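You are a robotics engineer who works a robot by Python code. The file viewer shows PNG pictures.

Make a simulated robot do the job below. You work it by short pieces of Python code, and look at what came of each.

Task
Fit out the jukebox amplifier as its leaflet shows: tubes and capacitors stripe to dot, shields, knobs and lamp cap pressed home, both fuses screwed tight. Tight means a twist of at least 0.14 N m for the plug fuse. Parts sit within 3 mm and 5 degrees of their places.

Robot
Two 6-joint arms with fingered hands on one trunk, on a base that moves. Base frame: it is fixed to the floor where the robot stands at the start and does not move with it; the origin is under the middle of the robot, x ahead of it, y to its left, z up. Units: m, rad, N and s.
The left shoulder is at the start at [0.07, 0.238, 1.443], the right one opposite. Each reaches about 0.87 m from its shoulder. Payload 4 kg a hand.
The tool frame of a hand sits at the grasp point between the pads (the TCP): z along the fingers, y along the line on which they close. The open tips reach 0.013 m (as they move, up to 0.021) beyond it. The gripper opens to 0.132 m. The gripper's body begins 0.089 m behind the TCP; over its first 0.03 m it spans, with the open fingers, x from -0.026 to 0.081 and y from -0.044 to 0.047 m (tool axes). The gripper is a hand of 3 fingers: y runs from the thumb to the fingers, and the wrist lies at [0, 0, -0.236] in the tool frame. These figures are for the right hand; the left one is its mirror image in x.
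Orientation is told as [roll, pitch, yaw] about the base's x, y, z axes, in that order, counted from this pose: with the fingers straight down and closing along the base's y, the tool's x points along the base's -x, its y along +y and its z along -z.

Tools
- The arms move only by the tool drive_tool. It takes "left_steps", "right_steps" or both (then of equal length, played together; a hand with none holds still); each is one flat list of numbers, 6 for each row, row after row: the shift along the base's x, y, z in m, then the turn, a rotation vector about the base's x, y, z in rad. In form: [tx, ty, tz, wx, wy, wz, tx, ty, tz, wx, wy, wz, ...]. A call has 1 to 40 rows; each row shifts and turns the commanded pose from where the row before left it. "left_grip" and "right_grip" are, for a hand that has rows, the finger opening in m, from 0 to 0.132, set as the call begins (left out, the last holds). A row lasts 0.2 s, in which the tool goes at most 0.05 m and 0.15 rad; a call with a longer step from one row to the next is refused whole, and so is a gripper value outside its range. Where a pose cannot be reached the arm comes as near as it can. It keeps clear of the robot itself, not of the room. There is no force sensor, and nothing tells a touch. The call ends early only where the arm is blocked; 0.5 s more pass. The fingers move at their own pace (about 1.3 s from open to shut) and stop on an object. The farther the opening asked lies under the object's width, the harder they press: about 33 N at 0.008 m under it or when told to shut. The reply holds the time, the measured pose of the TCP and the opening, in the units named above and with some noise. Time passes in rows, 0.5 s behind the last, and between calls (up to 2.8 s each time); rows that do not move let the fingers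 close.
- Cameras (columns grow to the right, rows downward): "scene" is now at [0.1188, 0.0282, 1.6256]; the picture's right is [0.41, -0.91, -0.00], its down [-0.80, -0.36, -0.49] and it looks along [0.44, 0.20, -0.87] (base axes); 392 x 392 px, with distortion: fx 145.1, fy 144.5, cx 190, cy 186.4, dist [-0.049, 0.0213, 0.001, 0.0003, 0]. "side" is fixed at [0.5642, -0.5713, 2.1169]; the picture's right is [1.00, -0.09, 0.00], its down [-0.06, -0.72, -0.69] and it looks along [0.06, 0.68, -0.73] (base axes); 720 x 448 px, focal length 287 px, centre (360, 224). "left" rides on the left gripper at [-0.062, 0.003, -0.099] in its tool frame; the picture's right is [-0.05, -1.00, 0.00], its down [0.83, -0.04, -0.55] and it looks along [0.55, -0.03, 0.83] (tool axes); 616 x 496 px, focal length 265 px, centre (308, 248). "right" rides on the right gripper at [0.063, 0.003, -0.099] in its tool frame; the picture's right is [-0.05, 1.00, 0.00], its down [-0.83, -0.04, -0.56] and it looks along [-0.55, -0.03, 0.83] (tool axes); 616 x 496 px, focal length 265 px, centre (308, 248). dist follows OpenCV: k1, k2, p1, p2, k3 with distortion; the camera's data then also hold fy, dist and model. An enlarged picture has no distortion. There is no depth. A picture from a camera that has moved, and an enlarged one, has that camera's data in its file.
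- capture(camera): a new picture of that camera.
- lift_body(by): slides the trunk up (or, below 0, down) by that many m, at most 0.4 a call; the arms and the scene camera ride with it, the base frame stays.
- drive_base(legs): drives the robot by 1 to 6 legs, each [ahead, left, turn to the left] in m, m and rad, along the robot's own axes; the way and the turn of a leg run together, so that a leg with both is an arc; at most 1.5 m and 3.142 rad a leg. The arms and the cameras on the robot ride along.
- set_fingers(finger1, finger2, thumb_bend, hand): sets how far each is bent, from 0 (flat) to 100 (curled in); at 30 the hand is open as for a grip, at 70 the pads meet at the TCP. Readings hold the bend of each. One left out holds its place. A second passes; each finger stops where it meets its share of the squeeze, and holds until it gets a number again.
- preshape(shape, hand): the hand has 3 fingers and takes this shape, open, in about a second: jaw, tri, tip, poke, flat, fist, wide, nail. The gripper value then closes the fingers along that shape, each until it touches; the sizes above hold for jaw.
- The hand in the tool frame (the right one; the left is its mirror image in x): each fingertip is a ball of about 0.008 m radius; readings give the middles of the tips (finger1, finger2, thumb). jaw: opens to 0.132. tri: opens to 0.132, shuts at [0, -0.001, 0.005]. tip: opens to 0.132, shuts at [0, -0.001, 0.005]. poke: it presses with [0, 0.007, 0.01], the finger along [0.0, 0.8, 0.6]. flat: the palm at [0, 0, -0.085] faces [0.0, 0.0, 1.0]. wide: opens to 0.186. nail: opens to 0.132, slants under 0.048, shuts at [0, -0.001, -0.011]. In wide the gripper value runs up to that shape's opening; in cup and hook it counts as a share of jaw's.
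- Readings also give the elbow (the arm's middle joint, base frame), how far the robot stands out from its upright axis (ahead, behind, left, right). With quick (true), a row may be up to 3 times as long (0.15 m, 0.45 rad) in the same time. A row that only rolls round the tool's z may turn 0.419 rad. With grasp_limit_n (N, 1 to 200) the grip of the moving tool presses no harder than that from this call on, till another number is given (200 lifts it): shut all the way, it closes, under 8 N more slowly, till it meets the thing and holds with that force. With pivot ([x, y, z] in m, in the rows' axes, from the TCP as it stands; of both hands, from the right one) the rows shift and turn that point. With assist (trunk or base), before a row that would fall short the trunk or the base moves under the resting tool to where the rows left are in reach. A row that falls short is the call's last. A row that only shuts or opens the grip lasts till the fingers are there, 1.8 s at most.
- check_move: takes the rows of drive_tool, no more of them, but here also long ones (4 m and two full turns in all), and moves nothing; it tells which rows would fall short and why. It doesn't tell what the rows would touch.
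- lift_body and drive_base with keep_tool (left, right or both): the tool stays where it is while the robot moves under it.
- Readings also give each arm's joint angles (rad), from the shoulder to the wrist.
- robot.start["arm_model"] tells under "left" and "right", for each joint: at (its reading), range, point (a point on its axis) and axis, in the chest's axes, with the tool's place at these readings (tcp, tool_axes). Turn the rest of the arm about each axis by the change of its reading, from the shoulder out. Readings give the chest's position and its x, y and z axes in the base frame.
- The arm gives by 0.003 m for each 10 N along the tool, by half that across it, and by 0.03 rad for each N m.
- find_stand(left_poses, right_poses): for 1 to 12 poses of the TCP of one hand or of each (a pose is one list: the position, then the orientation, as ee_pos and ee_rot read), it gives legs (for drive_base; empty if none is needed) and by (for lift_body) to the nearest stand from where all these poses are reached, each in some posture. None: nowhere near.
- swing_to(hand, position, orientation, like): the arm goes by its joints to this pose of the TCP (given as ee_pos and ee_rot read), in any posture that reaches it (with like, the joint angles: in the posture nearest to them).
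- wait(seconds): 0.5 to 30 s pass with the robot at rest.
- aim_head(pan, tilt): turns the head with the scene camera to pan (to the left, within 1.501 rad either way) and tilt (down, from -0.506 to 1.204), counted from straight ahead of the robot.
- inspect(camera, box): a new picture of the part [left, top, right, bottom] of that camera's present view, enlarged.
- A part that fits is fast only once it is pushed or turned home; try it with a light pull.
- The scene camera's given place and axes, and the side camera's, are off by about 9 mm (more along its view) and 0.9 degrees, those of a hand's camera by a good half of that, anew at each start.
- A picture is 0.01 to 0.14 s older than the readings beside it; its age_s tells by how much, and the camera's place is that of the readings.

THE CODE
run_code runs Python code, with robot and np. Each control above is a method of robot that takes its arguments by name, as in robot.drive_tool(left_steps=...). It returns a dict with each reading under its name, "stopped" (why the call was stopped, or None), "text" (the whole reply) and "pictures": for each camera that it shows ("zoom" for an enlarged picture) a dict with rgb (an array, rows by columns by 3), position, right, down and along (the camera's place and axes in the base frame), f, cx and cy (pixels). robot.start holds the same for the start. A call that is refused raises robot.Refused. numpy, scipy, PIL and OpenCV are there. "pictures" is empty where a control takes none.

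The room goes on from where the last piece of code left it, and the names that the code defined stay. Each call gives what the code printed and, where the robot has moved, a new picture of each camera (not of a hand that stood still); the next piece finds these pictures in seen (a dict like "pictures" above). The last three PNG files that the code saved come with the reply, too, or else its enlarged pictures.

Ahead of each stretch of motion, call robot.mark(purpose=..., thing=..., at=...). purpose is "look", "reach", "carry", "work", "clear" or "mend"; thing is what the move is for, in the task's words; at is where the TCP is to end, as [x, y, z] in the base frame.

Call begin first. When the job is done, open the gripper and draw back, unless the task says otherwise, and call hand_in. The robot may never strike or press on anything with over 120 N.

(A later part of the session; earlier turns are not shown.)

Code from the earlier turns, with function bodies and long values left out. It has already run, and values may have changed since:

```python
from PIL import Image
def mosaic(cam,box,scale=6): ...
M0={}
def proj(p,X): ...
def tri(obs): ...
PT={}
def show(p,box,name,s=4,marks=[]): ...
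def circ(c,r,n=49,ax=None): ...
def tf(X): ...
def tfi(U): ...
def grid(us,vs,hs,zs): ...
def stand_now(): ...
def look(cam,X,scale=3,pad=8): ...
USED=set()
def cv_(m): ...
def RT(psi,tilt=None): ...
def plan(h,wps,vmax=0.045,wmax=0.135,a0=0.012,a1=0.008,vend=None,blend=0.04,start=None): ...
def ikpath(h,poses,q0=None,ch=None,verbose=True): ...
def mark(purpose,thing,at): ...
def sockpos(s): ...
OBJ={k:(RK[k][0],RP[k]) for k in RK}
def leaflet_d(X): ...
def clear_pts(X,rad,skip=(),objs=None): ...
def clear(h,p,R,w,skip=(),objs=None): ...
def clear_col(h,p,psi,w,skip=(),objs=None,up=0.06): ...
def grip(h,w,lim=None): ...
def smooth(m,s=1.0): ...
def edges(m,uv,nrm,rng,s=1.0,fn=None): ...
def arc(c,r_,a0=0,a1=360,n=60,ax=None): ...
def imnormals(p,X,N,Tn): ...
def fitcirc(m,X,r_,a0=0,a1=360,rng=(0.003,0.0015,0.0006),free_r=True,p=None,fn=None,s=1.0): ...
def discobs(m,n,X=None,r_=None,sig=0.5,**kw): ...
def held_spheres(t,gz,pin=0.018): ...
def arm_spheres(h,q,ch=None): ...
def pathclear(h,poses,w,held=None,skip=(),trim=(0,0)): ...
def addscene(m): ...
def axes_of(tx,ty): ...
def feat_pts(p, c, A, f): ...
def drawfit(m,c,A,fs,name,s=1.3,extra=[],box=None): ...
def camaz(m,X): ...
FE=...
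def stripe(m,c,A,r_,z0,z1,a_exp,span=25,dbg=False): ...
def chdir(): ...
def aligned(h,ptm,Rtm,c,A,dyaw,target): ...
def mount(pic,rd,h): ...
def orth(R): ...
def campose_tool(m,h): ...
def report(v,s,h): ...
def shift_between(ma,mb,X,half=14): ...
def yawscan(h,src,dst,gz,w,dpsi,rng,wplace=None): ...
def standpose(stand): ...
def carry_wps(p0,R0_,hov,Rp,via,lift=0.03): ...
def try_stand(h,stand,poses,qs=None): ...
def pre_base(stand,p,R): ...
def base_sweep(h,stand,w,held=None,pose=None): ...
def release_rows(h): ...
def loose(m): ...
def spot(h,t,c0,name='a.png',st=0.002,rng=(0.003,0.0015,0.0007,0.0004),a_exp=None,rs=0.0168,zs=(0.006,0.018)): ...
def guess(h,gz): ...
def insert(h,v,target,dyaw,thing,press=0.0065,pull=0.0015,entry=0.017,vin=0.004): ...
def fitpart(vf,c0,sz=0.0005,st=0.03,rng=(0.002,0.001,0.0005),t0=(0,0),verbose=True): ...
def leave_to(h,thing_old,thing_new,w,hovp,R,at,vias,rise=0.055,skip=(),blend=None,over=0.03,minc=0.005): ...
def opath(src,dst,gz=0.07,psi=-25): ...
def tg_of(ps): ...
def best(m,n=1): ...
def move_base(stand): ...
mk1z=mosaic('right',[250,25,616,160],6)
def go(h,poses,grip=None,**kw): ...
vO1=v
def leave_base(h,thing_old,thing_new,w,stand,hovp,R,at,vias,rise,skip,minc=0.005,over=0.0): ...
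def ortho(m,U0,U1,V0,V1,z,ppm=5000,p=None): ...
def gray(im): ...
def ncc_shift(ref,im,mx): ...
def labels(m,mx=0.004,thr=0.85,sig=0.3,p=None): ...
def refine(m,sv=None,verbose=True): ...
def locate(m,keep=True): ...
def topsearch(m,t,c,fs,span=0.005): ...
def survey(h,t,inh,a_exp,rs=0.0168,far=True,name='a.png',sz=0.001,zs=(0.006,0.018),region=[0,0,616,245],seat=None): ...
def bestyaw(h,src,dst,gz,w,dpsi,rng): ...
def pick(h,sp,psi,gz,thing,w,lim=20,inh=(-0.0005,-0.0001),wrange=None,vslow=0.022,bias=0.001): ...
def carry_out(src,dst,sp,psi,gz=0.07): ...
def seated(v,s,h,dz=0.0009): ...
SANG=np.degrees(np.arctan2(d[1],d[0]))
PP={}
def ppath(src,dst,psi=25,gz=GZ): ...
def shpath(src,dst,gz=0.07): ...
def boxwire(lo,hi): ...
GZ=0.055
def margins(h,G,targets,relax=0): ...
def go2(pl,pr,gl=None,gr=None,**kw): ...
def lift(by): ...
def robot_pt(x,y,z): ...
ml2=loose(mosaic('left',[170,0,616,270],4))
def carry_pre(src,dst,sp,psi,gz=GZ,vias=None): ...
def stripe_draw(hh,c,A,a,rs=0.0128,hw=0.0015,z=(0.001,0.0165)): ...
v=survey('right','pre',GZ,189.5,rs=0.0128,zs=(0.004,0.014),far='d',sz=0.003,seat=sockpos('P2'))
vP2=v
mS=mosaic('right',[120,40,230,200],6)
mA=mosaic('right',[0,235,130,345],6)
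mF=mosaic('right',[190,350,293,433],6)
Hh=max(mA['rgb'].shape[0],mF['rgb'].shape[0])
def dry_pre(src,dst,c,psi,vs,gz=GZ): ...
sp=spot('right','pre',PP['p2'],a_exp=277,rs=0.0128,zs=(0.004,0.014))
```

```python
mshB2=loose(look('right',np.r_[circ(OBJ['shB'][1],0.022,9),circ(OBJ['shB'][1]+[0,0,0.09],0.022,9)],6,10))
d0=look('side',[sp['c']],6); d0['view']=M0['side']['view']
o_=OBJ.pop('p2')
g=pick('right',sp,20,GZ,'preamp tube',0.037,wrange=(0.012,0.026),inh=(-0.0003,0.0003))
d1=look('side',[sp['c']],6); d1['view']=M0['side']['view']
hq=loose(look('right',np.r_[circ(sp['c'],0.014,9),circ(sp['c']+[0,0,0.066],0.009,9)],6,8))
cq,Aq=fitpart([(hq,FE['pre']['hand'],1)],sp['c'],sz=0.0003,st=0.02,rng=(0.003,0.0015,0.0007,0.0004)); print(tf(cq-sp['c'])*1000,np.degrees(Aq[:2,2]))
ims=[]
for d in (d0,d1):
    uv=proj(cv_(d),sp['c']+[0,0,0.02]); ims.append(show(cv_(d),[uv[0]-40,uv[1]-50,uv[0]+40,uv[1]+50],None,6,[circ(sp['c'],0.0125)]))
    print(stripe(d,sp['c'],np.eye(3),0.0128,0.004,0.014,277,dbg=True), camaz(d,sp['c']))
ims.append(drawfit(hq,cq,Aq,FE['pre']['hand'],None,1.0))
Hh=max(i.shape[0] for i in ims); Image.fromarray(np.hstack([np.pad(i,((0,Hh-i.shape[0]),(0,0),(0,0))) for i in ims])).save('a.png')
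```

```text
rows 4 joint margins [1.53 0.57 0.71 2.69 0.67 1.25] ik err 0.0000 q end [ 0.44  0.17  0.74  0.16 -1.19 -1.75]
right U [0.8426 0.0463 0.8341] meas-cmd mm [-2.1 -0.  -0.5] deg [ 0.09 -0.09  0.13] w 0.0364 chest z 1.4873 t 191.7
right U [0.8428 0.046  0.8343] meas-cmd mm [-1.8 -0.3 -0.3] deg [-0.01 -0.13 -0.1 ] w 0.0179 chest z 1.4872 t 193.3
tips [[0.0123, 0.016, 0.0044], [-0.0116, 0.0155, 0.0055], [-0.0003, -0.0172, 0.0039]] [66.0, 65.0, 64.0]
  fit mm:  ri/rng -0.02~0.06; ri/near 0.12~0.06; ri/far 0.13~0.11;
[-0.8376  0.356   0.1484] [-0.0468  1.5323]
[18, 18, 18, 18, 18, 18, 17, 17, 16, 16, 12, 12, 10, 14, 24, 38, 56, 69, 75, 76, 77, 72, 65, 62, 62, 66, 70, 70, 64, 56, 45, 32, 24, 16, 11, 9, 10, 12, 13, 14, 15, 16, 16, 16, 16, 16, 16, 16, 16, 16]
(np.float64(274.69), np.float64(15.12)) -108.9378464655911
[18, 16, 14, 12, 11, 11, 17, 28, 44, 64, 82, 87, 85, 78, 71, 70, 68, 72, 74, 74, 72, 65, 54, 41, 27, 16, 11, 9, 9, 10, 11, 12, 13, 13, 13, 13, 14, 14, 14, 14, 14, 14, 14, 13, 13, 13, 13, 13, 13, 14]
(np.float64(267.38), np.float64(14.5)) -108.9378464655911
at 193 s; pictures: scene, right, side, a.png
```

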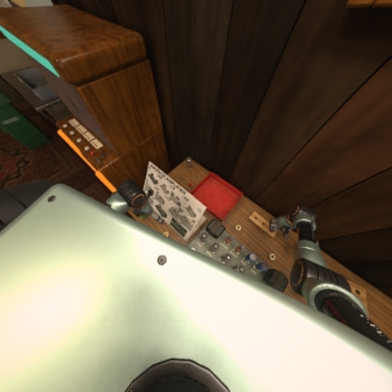

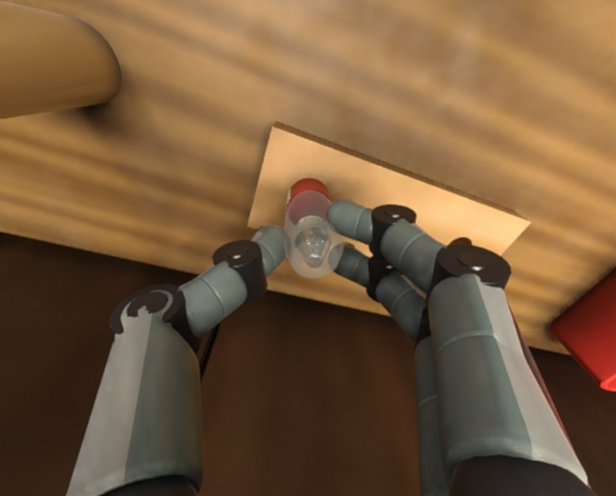

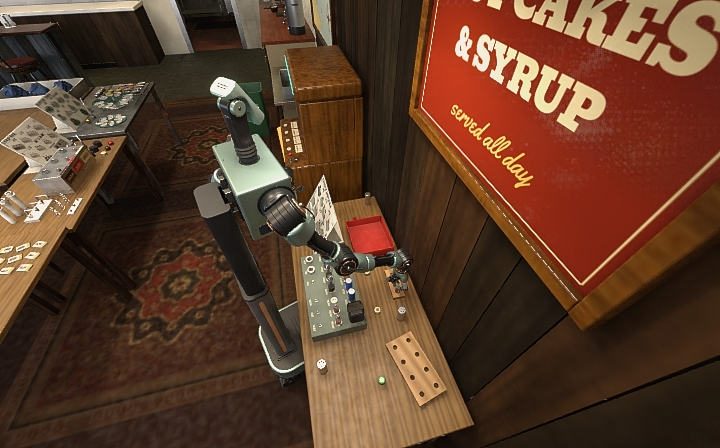

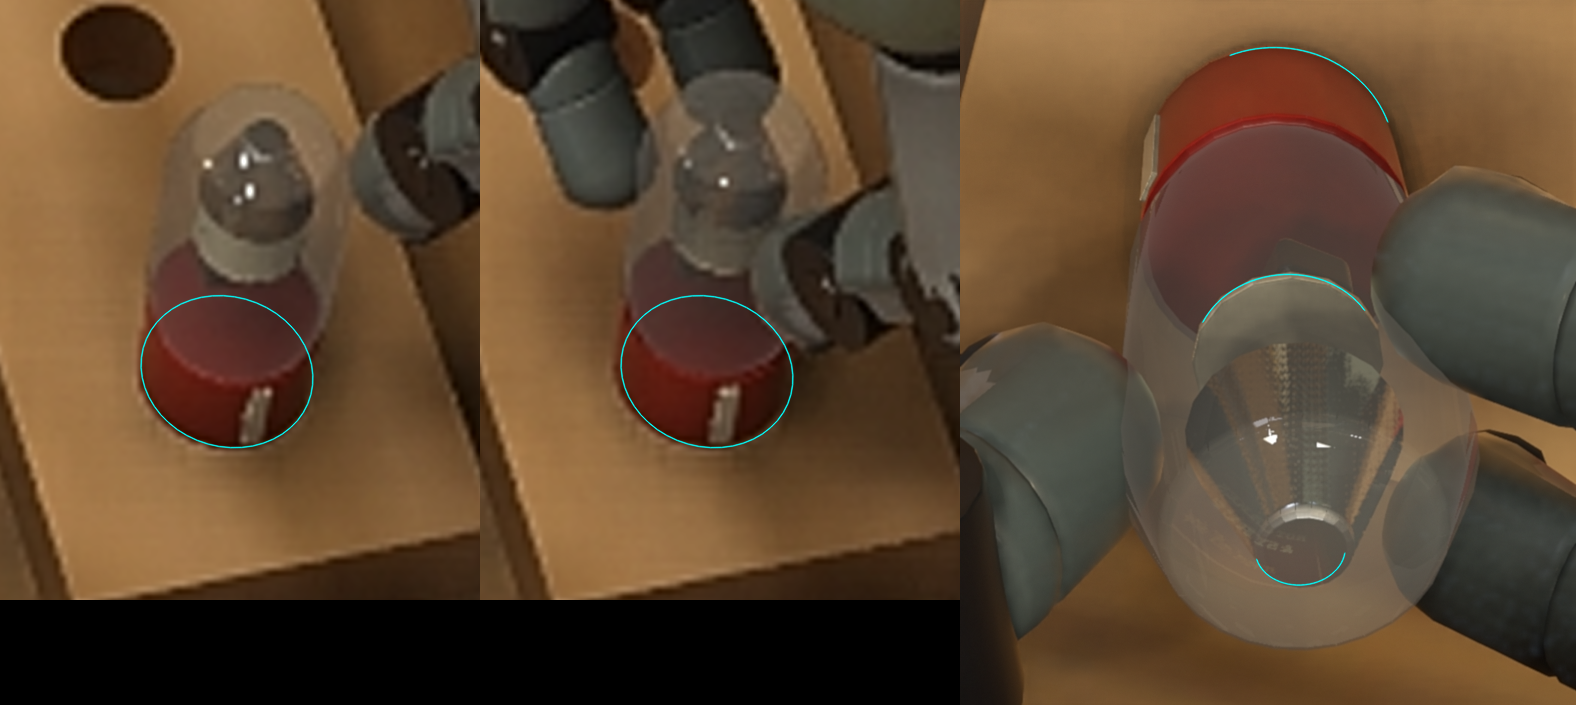

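```python
def sbox(c,A,a,rs=0.01285,hw=0.0016,z=(0.001,0.0158),ri=0.0124):
    n=A@np.array([np.cos(np.radians(a)),np.sin(np.radians(a)),0]); t=np.cross(A[:,2],n)
    f=lambda r_,s,zz:c+r_*n+s*hw*t+A[:,2]*zz
    return [np.array([f(rs,-1,z[0]),f(rs,1,z[0]),f(rs,1,z[1]),f(rs,-1,z[1]),f(rs,-1,z[0])]),np.array([f(ri,-1,z[0]),f(ri,-1,z[1]),f(ri,1,z[1])])]
def sview(items,name='a.png'):
    ims=[]
    for hh,c,A,a in items:
        p=cv_(hh); P=sbox(c,A,a); uv=proj(p,P[0]).mean(0); b=[uv[0]-28,uv[1]-52,uv[0]+28,uv[1]+52]
        ims.append(np.hstack([show(p,b,None,6)[:620,:330],show(p,b,None,6,P)[:620,:330]]))
    Image.fromarray(np.hstack(ims)).save(name)
sview([(vP2['h'],vP2['c'],vP2['A'],189.8),(hq,cq,Aq,273)])
sview([(hq,cq,Aq,270),(sp['h'],sp['c'],sp['A'],277)],'b.png')
```

```text
at 193 s; pictures: a.png, b.png
```

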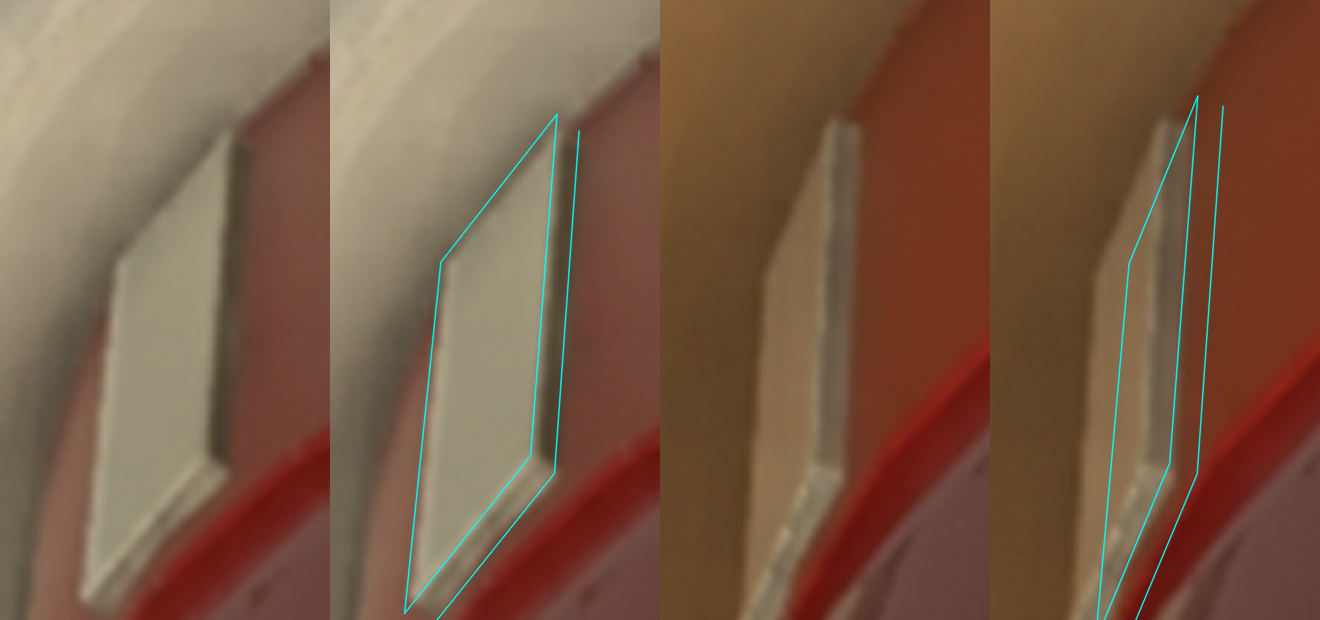

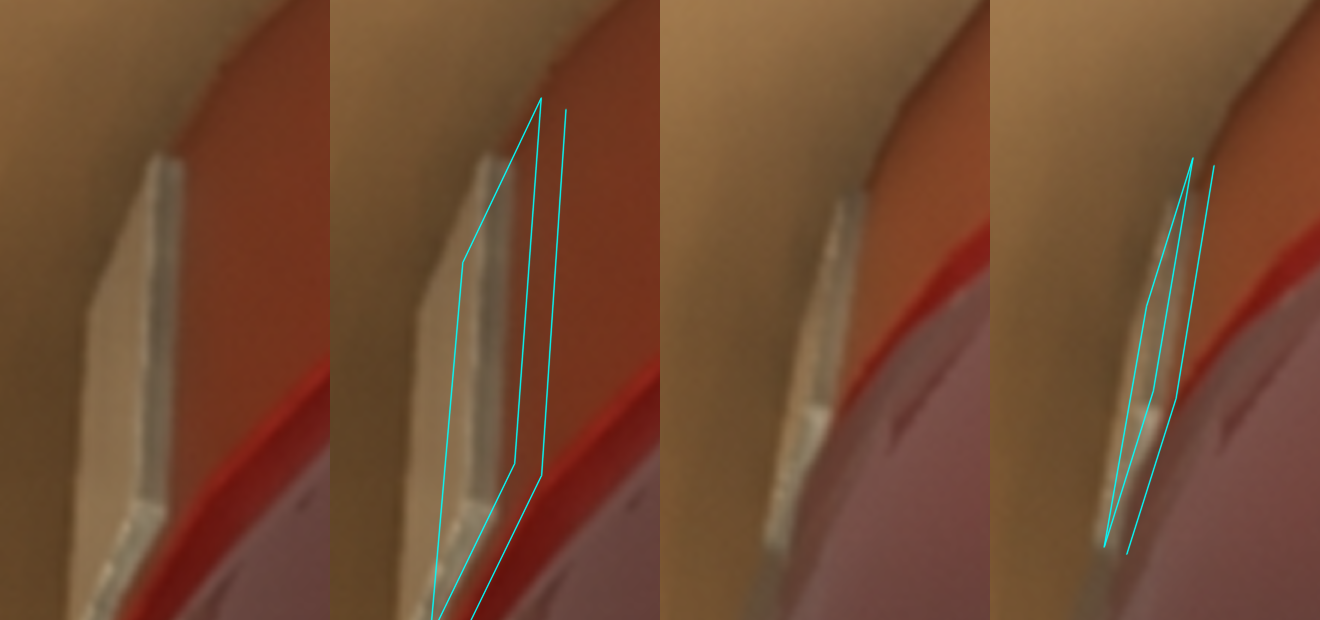

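```python
psi=20; PSI=-63.7; hs=held_spheres('pre',GZ,0.014); hov=sockpos('P1')+[0,0,GZ+0.0185]
vs=[tfi([0.66,-0.02,0.995]),tfi([0.55,-0.012,0.997]),tfi([0.52,0.033,0.987])]
ps=plan('right',[(g+[0,0,0.028],RT(psi),0.015),(g+tfi([-0.07,-0.02,0.125]),None)]+[(q,None) for q in vs]+[(hov+[0,0,0.035],RT(PSI)),(hov,RT(PSI))],blend=[0.005,0.06,0.05,0.05,0.025,0.02])
pathclear('right',ps,0.02,held=hs,trim=(3,0))
c1=min((clear_pts(hs[:,:3]@R.T+p,hs[:,3]) for p,R in ps[3:]),key=lambda t:t[0]); c2=min((clear('right',p,R,0.02) for p,R in ps),key=lambda t:t[0])
assert min(c1[0],c2[0])>0.008
mark('carry','preamp tube',sockpos('P1')+[0,0,GZ]); go('right',ps)
v=survey('right','pre',GZ+0.0003,189.5,rs=0.0128,zs=(0.004,0.014),far='d'); report(v,sockpos('P1'),'right')
sview([(vP2['h'],vP2['c'],vP2['A'],189.8),(v['h'],v['c'],v['A'],189.5)],'b.png')
```

```text
clearance hand 0.0127 O4 row 17 of 18
  clearance held 0.0190 F2 row 10 of 18
  clearance arm 0.0543 wall row 0 of 18
rows 18 joint margins [0.41 0.39 0.14 2.34 0.28 1.26] ik err 0.0000 q end [-0.72 -0.01  2.16 -0.01 -1.44 -0.16]
right U [0.5094 0.0442 0.9204] meas-cmd mm [-0.3  1.1  1.3] deg [-0.41  0.05  0.  ] w 0.0178 chest z 1.4869 t 197.3
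  refine right 11 dv [-1.21 -0.86 -0.23 -0.18  1.14 -0.41] rms 0.14
  refine scene 4 dv [ 0.04  0.15 -0.1  -0.57  0.3   0.34] rms 0.12
  fit mm:  ri/rng -0.10~0.12; ri/near 0.14~0.03; ri/far 0.06~0.04; si/near 0.25~0.09; si/sil 0.13~0.19;
stripe hand 190.69 10.38 scene 201.44 16.38
base-socket [-1.77  0.39 20.12] lean [2.3  0.43] tool-cmd [-1.22 -0.55  1.26] in hand [ 1.28  0.09 54.64]
at 197 s; pictures: scene, right, side, a.png, b.png
```

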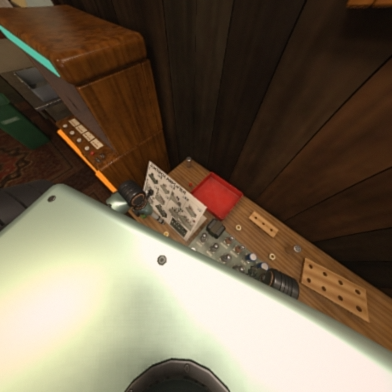

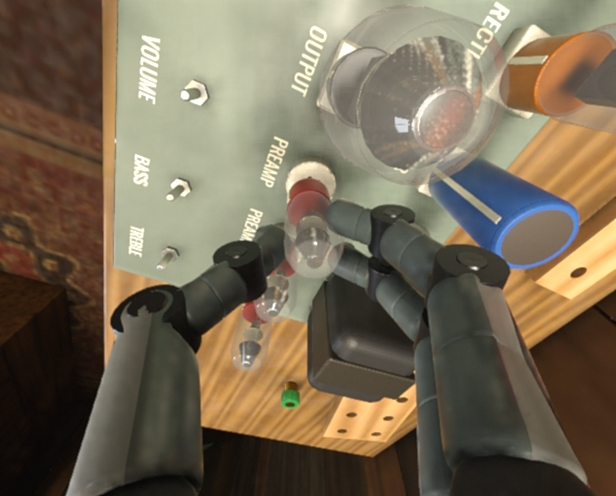

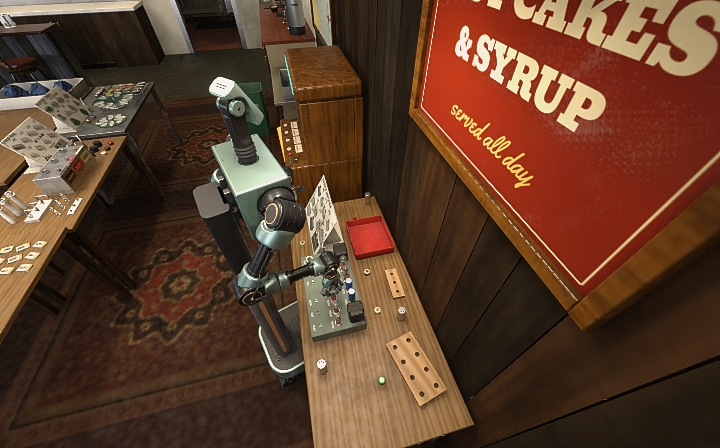

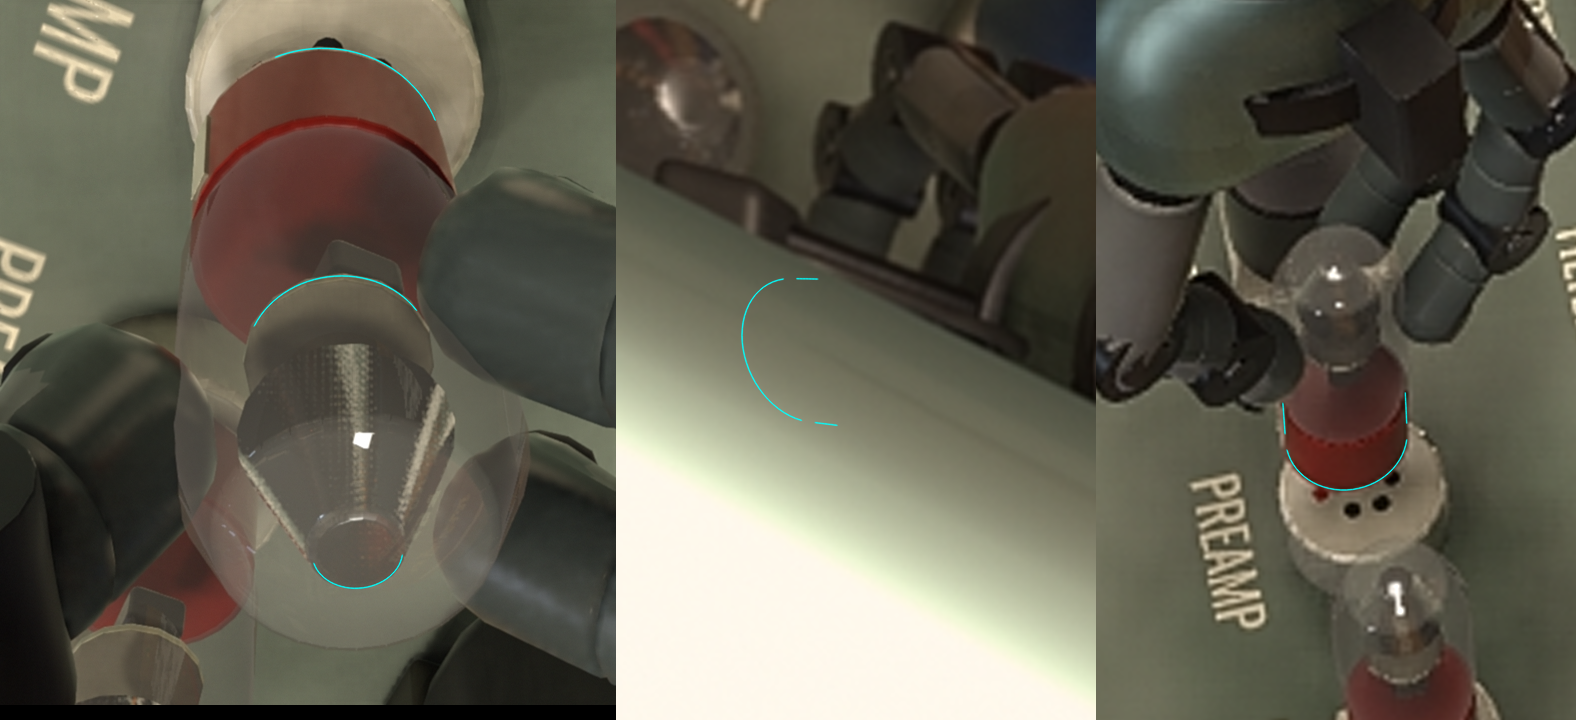

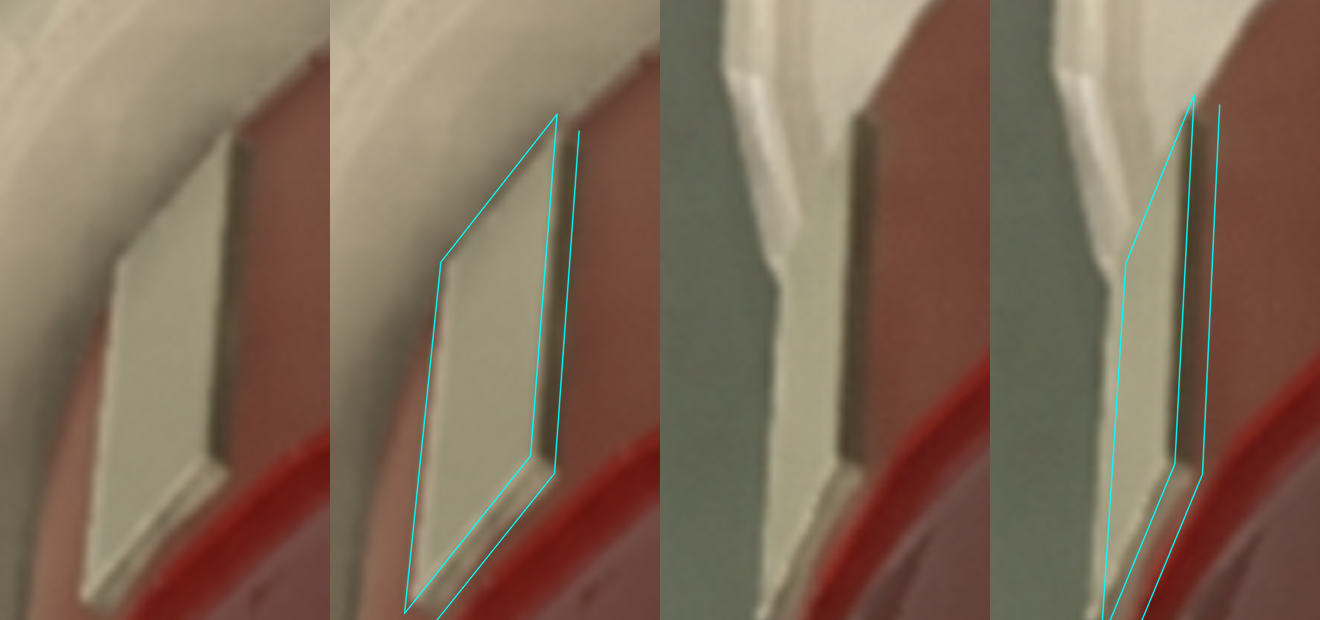

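```python
st_,R_=aligned('right',v['pt'],v['Rt'],v['c'],v['A'],0,sockpos('P1')); print(min((clear('right',st_+[0,0,dz],R_,0.02) for dz in np.arange(-0.006,0.02,0.002)),key=lambda t:t[0]))
seat,Rs=insert('right',v,sockpos('P1'),0.0,'preamp tube',entry=0.016)
v=survey('right','pre',GZ,189.5,rs=0.0128,zs=(0.004,0.014),far='d',sz=0.003,seat=sockpos('P1')); report(v,sockpos('P1'),'right'); seated(v,sockpos('P1'),'right')
sview([(vP2['h'],vP2['c'],vP2['A'],189.8),(v['h'],v['c'],v['A'],189.5)],'b.png')
```

```text
(np.float64(0.010346257626574148), 'O4')
rows 11 joint margins [0.41 0.38 0.36 2.84 0.58 2.84] ik err 0.0000 q end [-0.73 -0.02  2.1  -0.02 -1.34 -0.16]
right U [0.5088 0.0429 0.8999] meas-cmd mm [ 0.7  1.1 -1.8] deg [ 0.13 -0.05  0.02] w 0.0178 chest z 1.4866 t 199.8
  refine right 8 dv [-1.54  0.95  0.44  0.95 -1.02  0.8 ] rms 0.15
  refine scene 4 dv [ 0.05  0.14 -0.12 -0.59  0.37  0.26] rms 0.11
  fit mm:  ri/rng -0.01~0.08; ri/near 0.08~0.04; ri/far 0.04~0.04; si/near 0.57~0.16; si/sil 0.15~0.18;
stripe hand 190.06 15.62 scene 200.31 7.12
base-socket [-0.34  0.16  0.21] lean [0.07 0.28] tool-cmd [-0.22 -0.17 -1.87] in hand [ 1.39  0.01 54.06]
SEATED and holds
at 200 s; pictures: scene, right, side, a.png, b.png
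```

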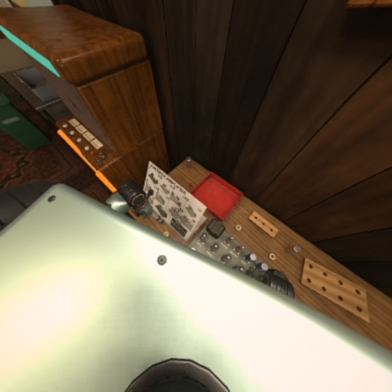

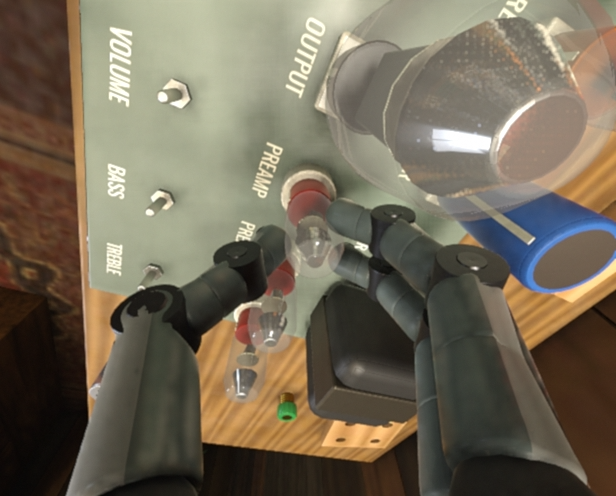

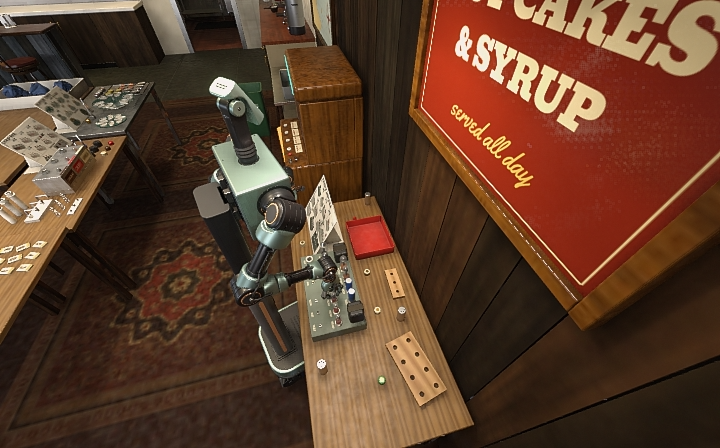

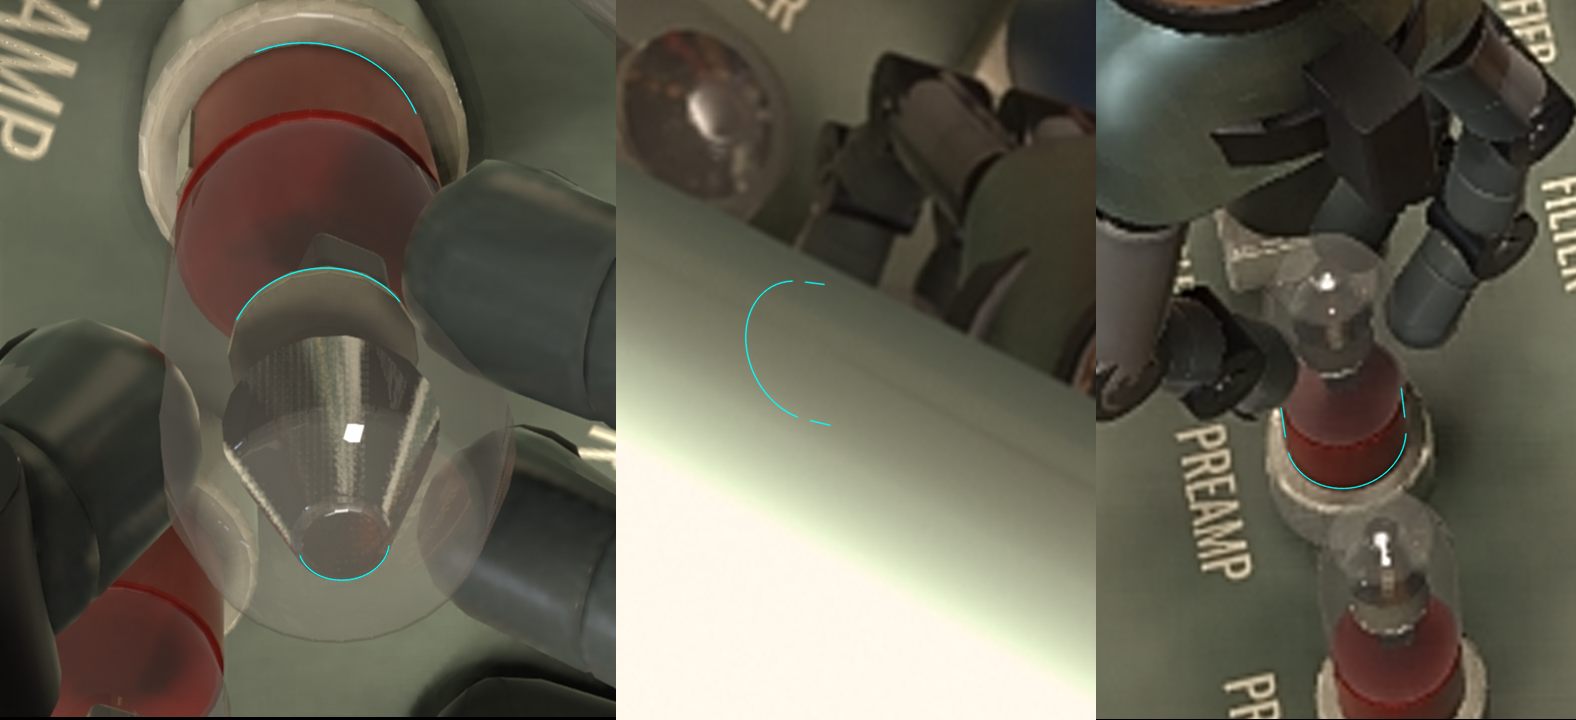

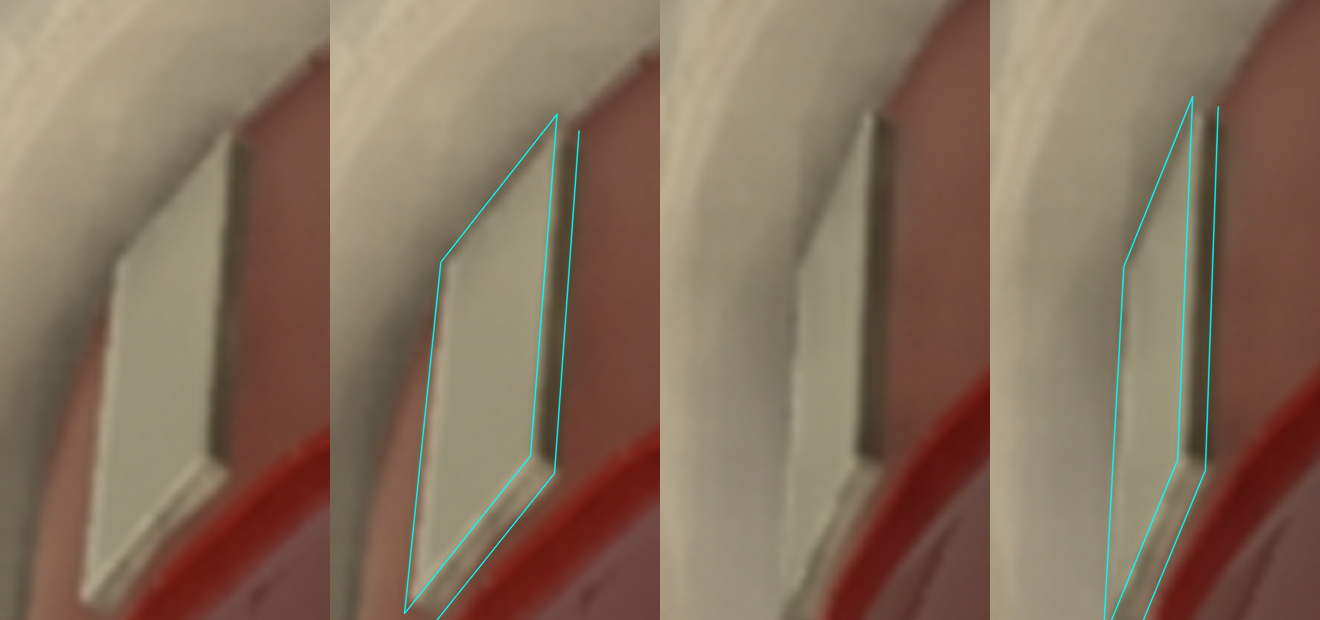

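```python
USED.add('P1'); OBJ['P1']=('pre',sockpos('P1')); vP1=v
mS2=mosaic('right',[110,60,213,310],6); mS2['view']=v['m']['view']
print(mS2['rgb'].shape)
est={'V':tfi([0.425,0.066,0.851]),'B':tfi([0.425,0.001,0.851]),'T':tfi([0.425,-0.064,0.851])}
ims=[]
for m_ in (mS,mS2,mk1z):
    p=cv_(m_); row=[]
    for k,X in est.items():
        uv=proj(p,X-[0,0,0.008]); 
        row.append(show(p,[uv[0]-130,uv[1]-110,uv[0]+130,uv[1]+110],None,1.5,[X]))
        print(m_['cam'],k,np.round(uv,0),m_['rgb'].shape)
    ims.append(np.hstack([r[:329,:389] for r in row]))
Image.fromarray(np.vstack(ims)).save('a.png')
```

```text
(1494, 616, 3)
right V [ 879. -767.] (956, 657, 3)
right B [428. 195.] (956, 657, 3)
right T [136. 818.] (956, 657, 3)
right V [356. 217.] (1494, 616, 3)
right B [276. 882.] (1494, 616, 3)
right T [ 222. 1326.] (1494, 616, 3)
right V [1262.  446.] (806, 2187, 3)
right B [742. 313.] (806, 2187, 3)
right T [177. 169.] (806, 2187, 3)
at 200 s; pictures: a.png
```

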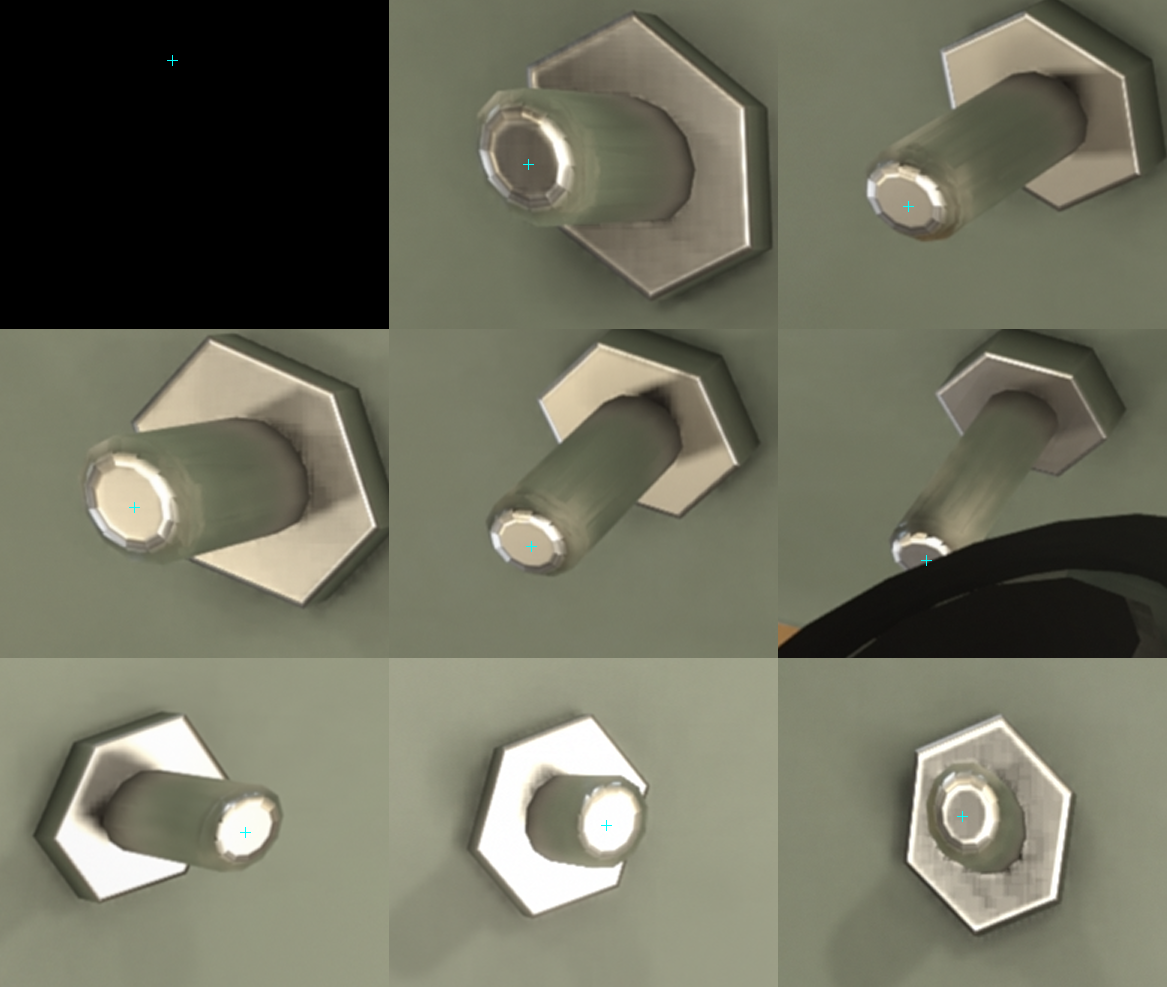

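```python
picks={'V':[(mS2,129,170),(mk1z,247,171)],'B':[(mS,138,157),(mS2,139,211),(mk1z,221,162)],'T':[(mS,128,202),(mk1z,191,157)]}
SHAFT={}
for k,l in picks.items():
    ob=[]
    for m_,x,y in l:
        p=cv_(m_); uv=proj(p,est[k]-[0,0,0.008]); ob.append((p,uv[0]-130+(x+0.5)/1.5,uv[1]-110+(y+0.5)/1.5))
    X=tri(ob); SHAFT[k]=X; print(k,np.round(tf(X),5),[np.round(proj(p,X)-[u,v_],1) for p,u,v_ in ob])
ims=[]
for m_,X in [(mk1z,tfi([0.425,0.176,0.84])),(vO1['m'],tfi([0.425,0.246,0.84])),(vO1['m'],tfi([0.425,0.318,0.84]))]:
    p=cv_(m_); uv=proj(p,X); r_=0.032*m_['f']/((X-p['position'])@p['along']); print(tf(p['position']),uv,r_,m_['rgb'].shape)
    ims.append(show(p,[uv[0]-r_,uv[1]-r_,uv[0]+r_,uv[1]+r_],None,250/r_)[:499,:499])
Image.fromarray(np.hstack(ims)).save('a.png')
Image.fromarray(ml2['rgb']).save('b.png'); print(ml2['rgb'].shape)
```

```text
V [0.4247 0.0662 0.8508] [array([1. , 0.8]), array([ 0.7, -0.6])]
B [0.4247 0.0012 0.8507] [array([-0.4, -0.9]), array([0.1, 0.1]), array([-0.4,  0.3])]
T [ 0.4249 -0.0635  0.8514] [array([-0.4, -0.4]), array([-0.2,  0.4])]
[ 0.4307 -0.044   1.0577] [2034.5041  643.7666] 249.57734175752654 (806, 2187, 3)
[0.4588 0.2743 1.0348] [914.5808 -93.0835] 184.21775922835872 (735, 1840, 3)
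[0.4588 0.2743 1.0348] [1191.049  215.41 ] 156.10947910200076 (735, 1840, 3)
(1079, 1783, 3)
at 200 s; pictures: a.png, b.png
```

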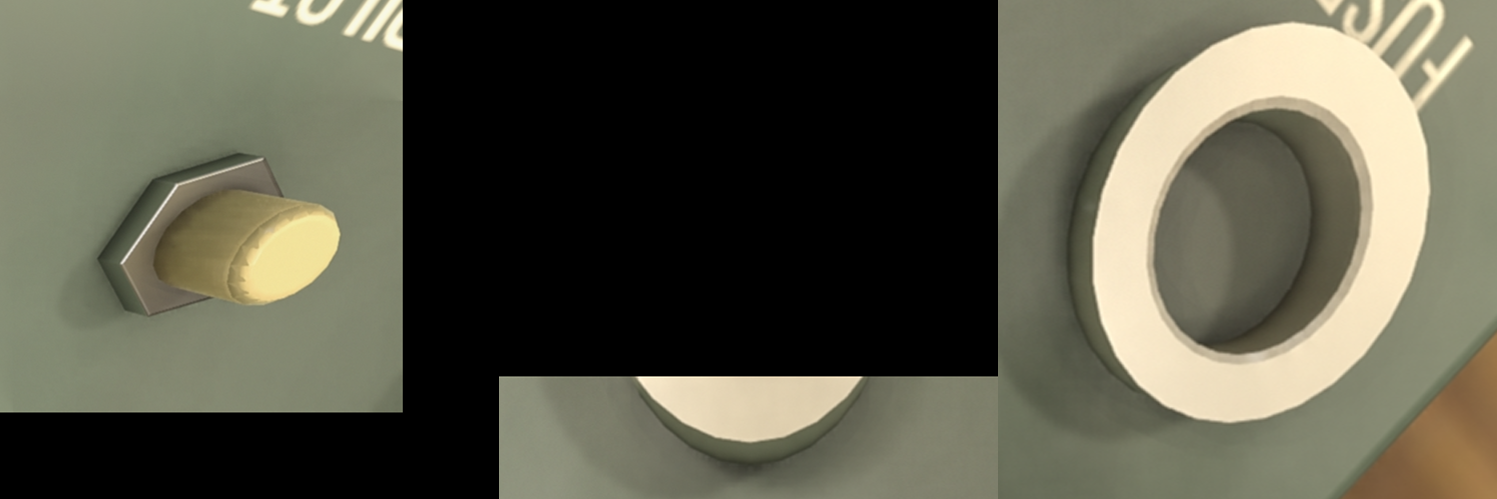

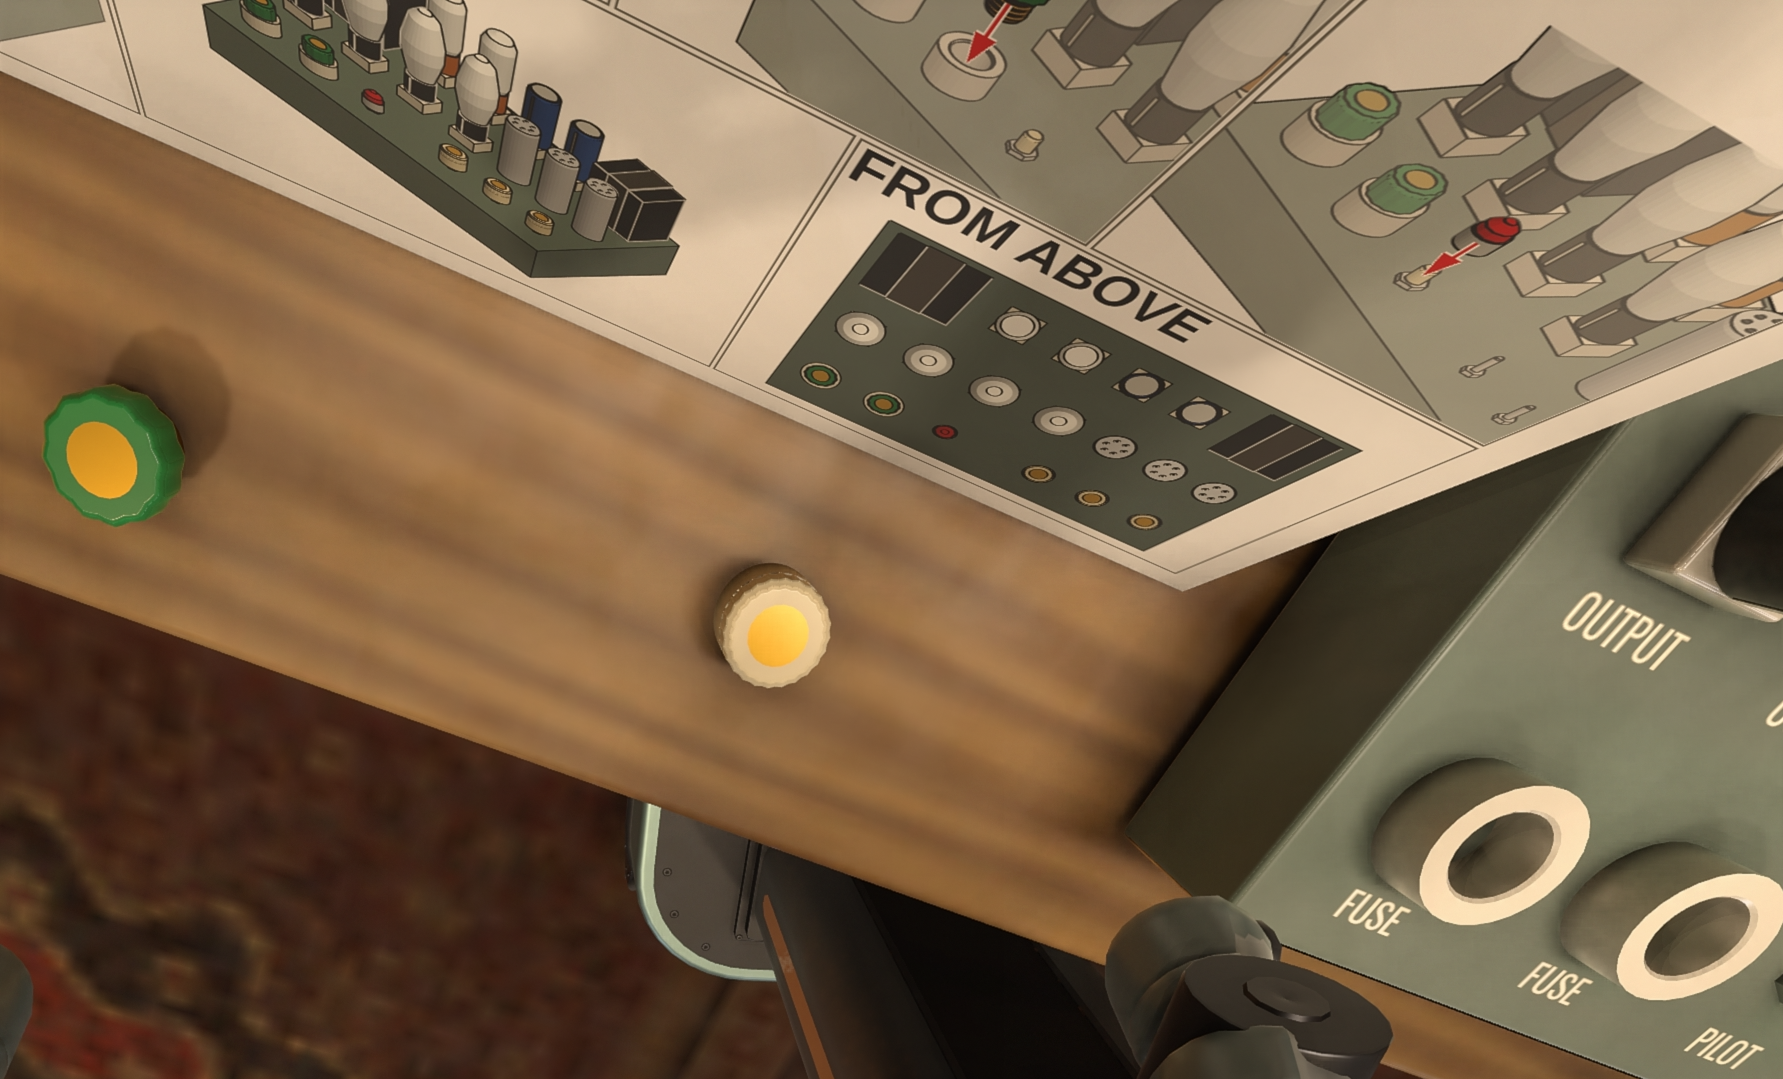

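```python
G=grid(np.arange(-0.25,0.275,0.025),np.arange(-0.7,1.0,0.025),np.arange(-90,91,5),[1.488]); print(len(G))
col=lambda u,v_,z0,z1:[(u,v_,z0),(u,v_,z1)]
LOC={'shA':col(0.404,-0.233,0.835,0.90),'shB':col(0.812,-0.089,0.835,0.90),'shC':col(0.875,0.755,0.835,0.90),
'P1':col(0.5097,0.0431,0.9,1.0),'P2':col(0.5097,-0.0138,0.9,1.0),'P3':col(0.5097,-0.0708,0.9,1.0),
'fA':col(0.637,-0.339,0.787,0.85),'fB':col(0.38,0.688,0.787,0.85),'H1':col(0.4247,0.316,0.865,0.91),'H2':col(0.4247,0.246,0.865,0.91),
'cap':col(0.752,0.625,0.775,0.86),'pil':col(0.4247,0.176,0.845,0.9),'k1':col(0.397,0.5,0.778,0.86),'k2':col(0.721,0.205,0.778,0.88),'k3':col(0.712,-0.027,0.778,0.88),
'V':col(0.4247,0.0662,0.85,0.9),'B':col(0.4247,0.0012,0.85,0.9),'T':col(0.4247,-0.0638,0.85,0.9)}
MG={(h,k):margins(h,G,t) for h in ('left','right') for k,t in LOC.items()}
Gn=np.array([stand_now()]); print({k:round(float(margins('right',Gn,t)[0]),2) for k,t in LOC.items()}); print({k:round(float(margins('left',Gn,t)[0]),2) for k,t in LOC.items()})
def bst(*ks):
    m=np.minimum.reduce([MG[({'L':'left','R':'right'}[k[0]],k[2:])] for k in ks]); i=m.argmax(); print(ks,np.round(G[i,:3],3),round(m[i],3),int((m>0.08).sum())); return m
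for ks in [('L:shC',),('R:shC',),('L:shA','L:P3','L:P2'),('L:shA','L:P3','L:P2','L:fA'),('R:shA','R:P3'),('R:shA','R:P3','L:P2'),('R:shA','L:P2'),('R:shA','L:shC'),('R:P3','L:P2'),('R:P3','L:P2','R:fA'),('L:P2','R:fA'),('L:P3','R:fA'),('L:P2','R:fA','R:shA'),
 ('L:H1','L:H2','L:fB'),('L:H1','L:H2','L:fB','L:pil','L:k1'),('L:H1','L:H2','L:fB','L:pil','L:k1','L:cap'),('L:cap','L:pil'),('R:H2','L:fB'),('R:H2','L:fB','L:H1'),('R:H2','R:H1','R:fA'),('R:H2','R:fA'),('R:H2','L:cap'),('R:pil','R:cap'),
 ('L:k1','L:V'),('R:k2','R:k3','R:V','R:B'),('R:k2','R:k3','R:T','R:B'),('L:k2','L:k3','L:T','L:B','L:V'),('L:k2','L:k3','L:T','L:B','L:V','L:k1'),('L:k2','L:k3','L:T','L:B','L:V','L:k1','L:pil'),('R:k1','R:V')]: bst(*ks)
```

```text
48892
{'shA': -0.28, 'shB': 0.33, 'shC': -1.0, 'P1': 0.09, 'P2': 0.08, 'P3': 0.04, 'fA': 0.18, 'fB': -1.0, 'H1': -1.58, 'H2': -1.42, 'cap': -1.0, 'pil': -0.98, 'k1': -1.06, 'k2': -0.1, 'k3': 0.43, 'V': -0.21, 'B': 0.17, 'T': 0.09}
{'shA': -1.0, 'shB': -1.0, 'shC': -1.0, 'P1': -1.33, 'P2': -1.0, 'P3': -1.51, 'fA': -1.0, 'fB': 0.55, 'H1': -1.13, 'H2': -1.56, 'cap': -1.0, 'pil': -1.66, 'k1': 0.25, 'k2': -1.0, 'k3': -1.0, 'V': -1.59, 'B': -1.42, 'T': -1.0}
('L:shC',) [  0.25   0.6  -35.  ] 0.313 217
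('R:shC',) [ 0.25  0.9  35.  ] 0.307 174
('L:shA', 'L:P3', 'L:P2') [ 0.225 -0.6   10.   ] 0.49 1249
('L:shA', 'L:P3', 'L:P2', 'L:fA') [ 0.25  -0.675 10.   ] 0.317 65
('R:shA', 'R:P3') [-0.025 -0.425 85.   ] 0.495 3305
('R:shA', 'R:P3', 'L:P2') [ -0.025   0.05  -10.   ] -0.392 0
('R:shA', 'L:P2') [ -0.075   0.025 -15.   ] -0.096 0
('R:shA', 'L:shC') [  0.25    0.425 -30.   ] 0.119 2
('R:P3', 'L:P2') [ -0.025   0.05  -10.   ] -0.392 0
('R:P3', 'L:P2', 'R:fA') [ 0.05 -0.3  30.  ] -0.454 0
('L:P2', 'R:fA') [ 0.15  -0.475 35.   ] 0.041 0
('L:P3', 'R:fA') [ 0.2   -0.575 45.   ] -0.034 0
('L:P2', 'R:fA', 'R:shA') [ 0.05 -0.3  30.  ] -0.408 0
('L:H1', 'L:H2', 'L:fB') [ -0.125   0.4   -45.   ] 0.372 748
('L:H1', 'L:H2', 'L:fB', 'L:pil', 'L:k1') [ -0.125   0.325 -45.   ] 0.315 243
('L:H1', 'L:H2', 'L:fB', 'L:pil', 'L:k1', 'L:cap') [  0.15    0.725 -90.   ] 0.103 8
('L:cap', 'L:pil') [  0.125   0.675 -85.   ] 0.258 51
('R:H2', 'L:fB') [-0.075  0.425  5.   ] 0.196 135
('R:H2', 'L:fB', 'L:H1') [-0.1    0.325 -5.   ] -0.292 0
('R:H2', 'R:H1', 'R:fA') [ 0.025 -0.125 70.   ] 0.181 11
('R:H2', 'R:fA') [ 0.025 -0.175 70.   ] 0.245 55
('R:H2', 'L:cap') [  0.25    0.675 -35.   ] 0.27 46
('R:pil', 'R:cap') [ 0.25  0.85 10.  ] 0.137 8
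('L:k1', 'L:V') [ -0.125   0.2   -45.   ] 0.354 562
('R:k2', 'R:k3', 'R:V', 'R:B') [ 0.2    0.275 20.   ] 0.187 97
('R:k2', 'R:k3', 'R:T', 'R:B') [ 0.225  0.325 10.   ] 0.133 23
('L:k2', 'L:k3', 'L:T', 'L:B', 'L:V') [  0.1    0.05 -65.  ] 0.227 56
('L:k2', 'L:k3', 'L:T', 'L:B', 'L:V', 'L:k1') [  0.1    -0.025 -45.   ] -0.11 0
('L:k2', 'L:k3', 'L:T', 'L:B', 'L:V', 'L:k1', 'L:pil') [  0.1    -0.025 -45.   ] -0.11 0
('R:k1', 'R:V') [-0.1    0.475 35.   ] 0.326 390
at 200 s; pictures: none, as the robot has not moved
```

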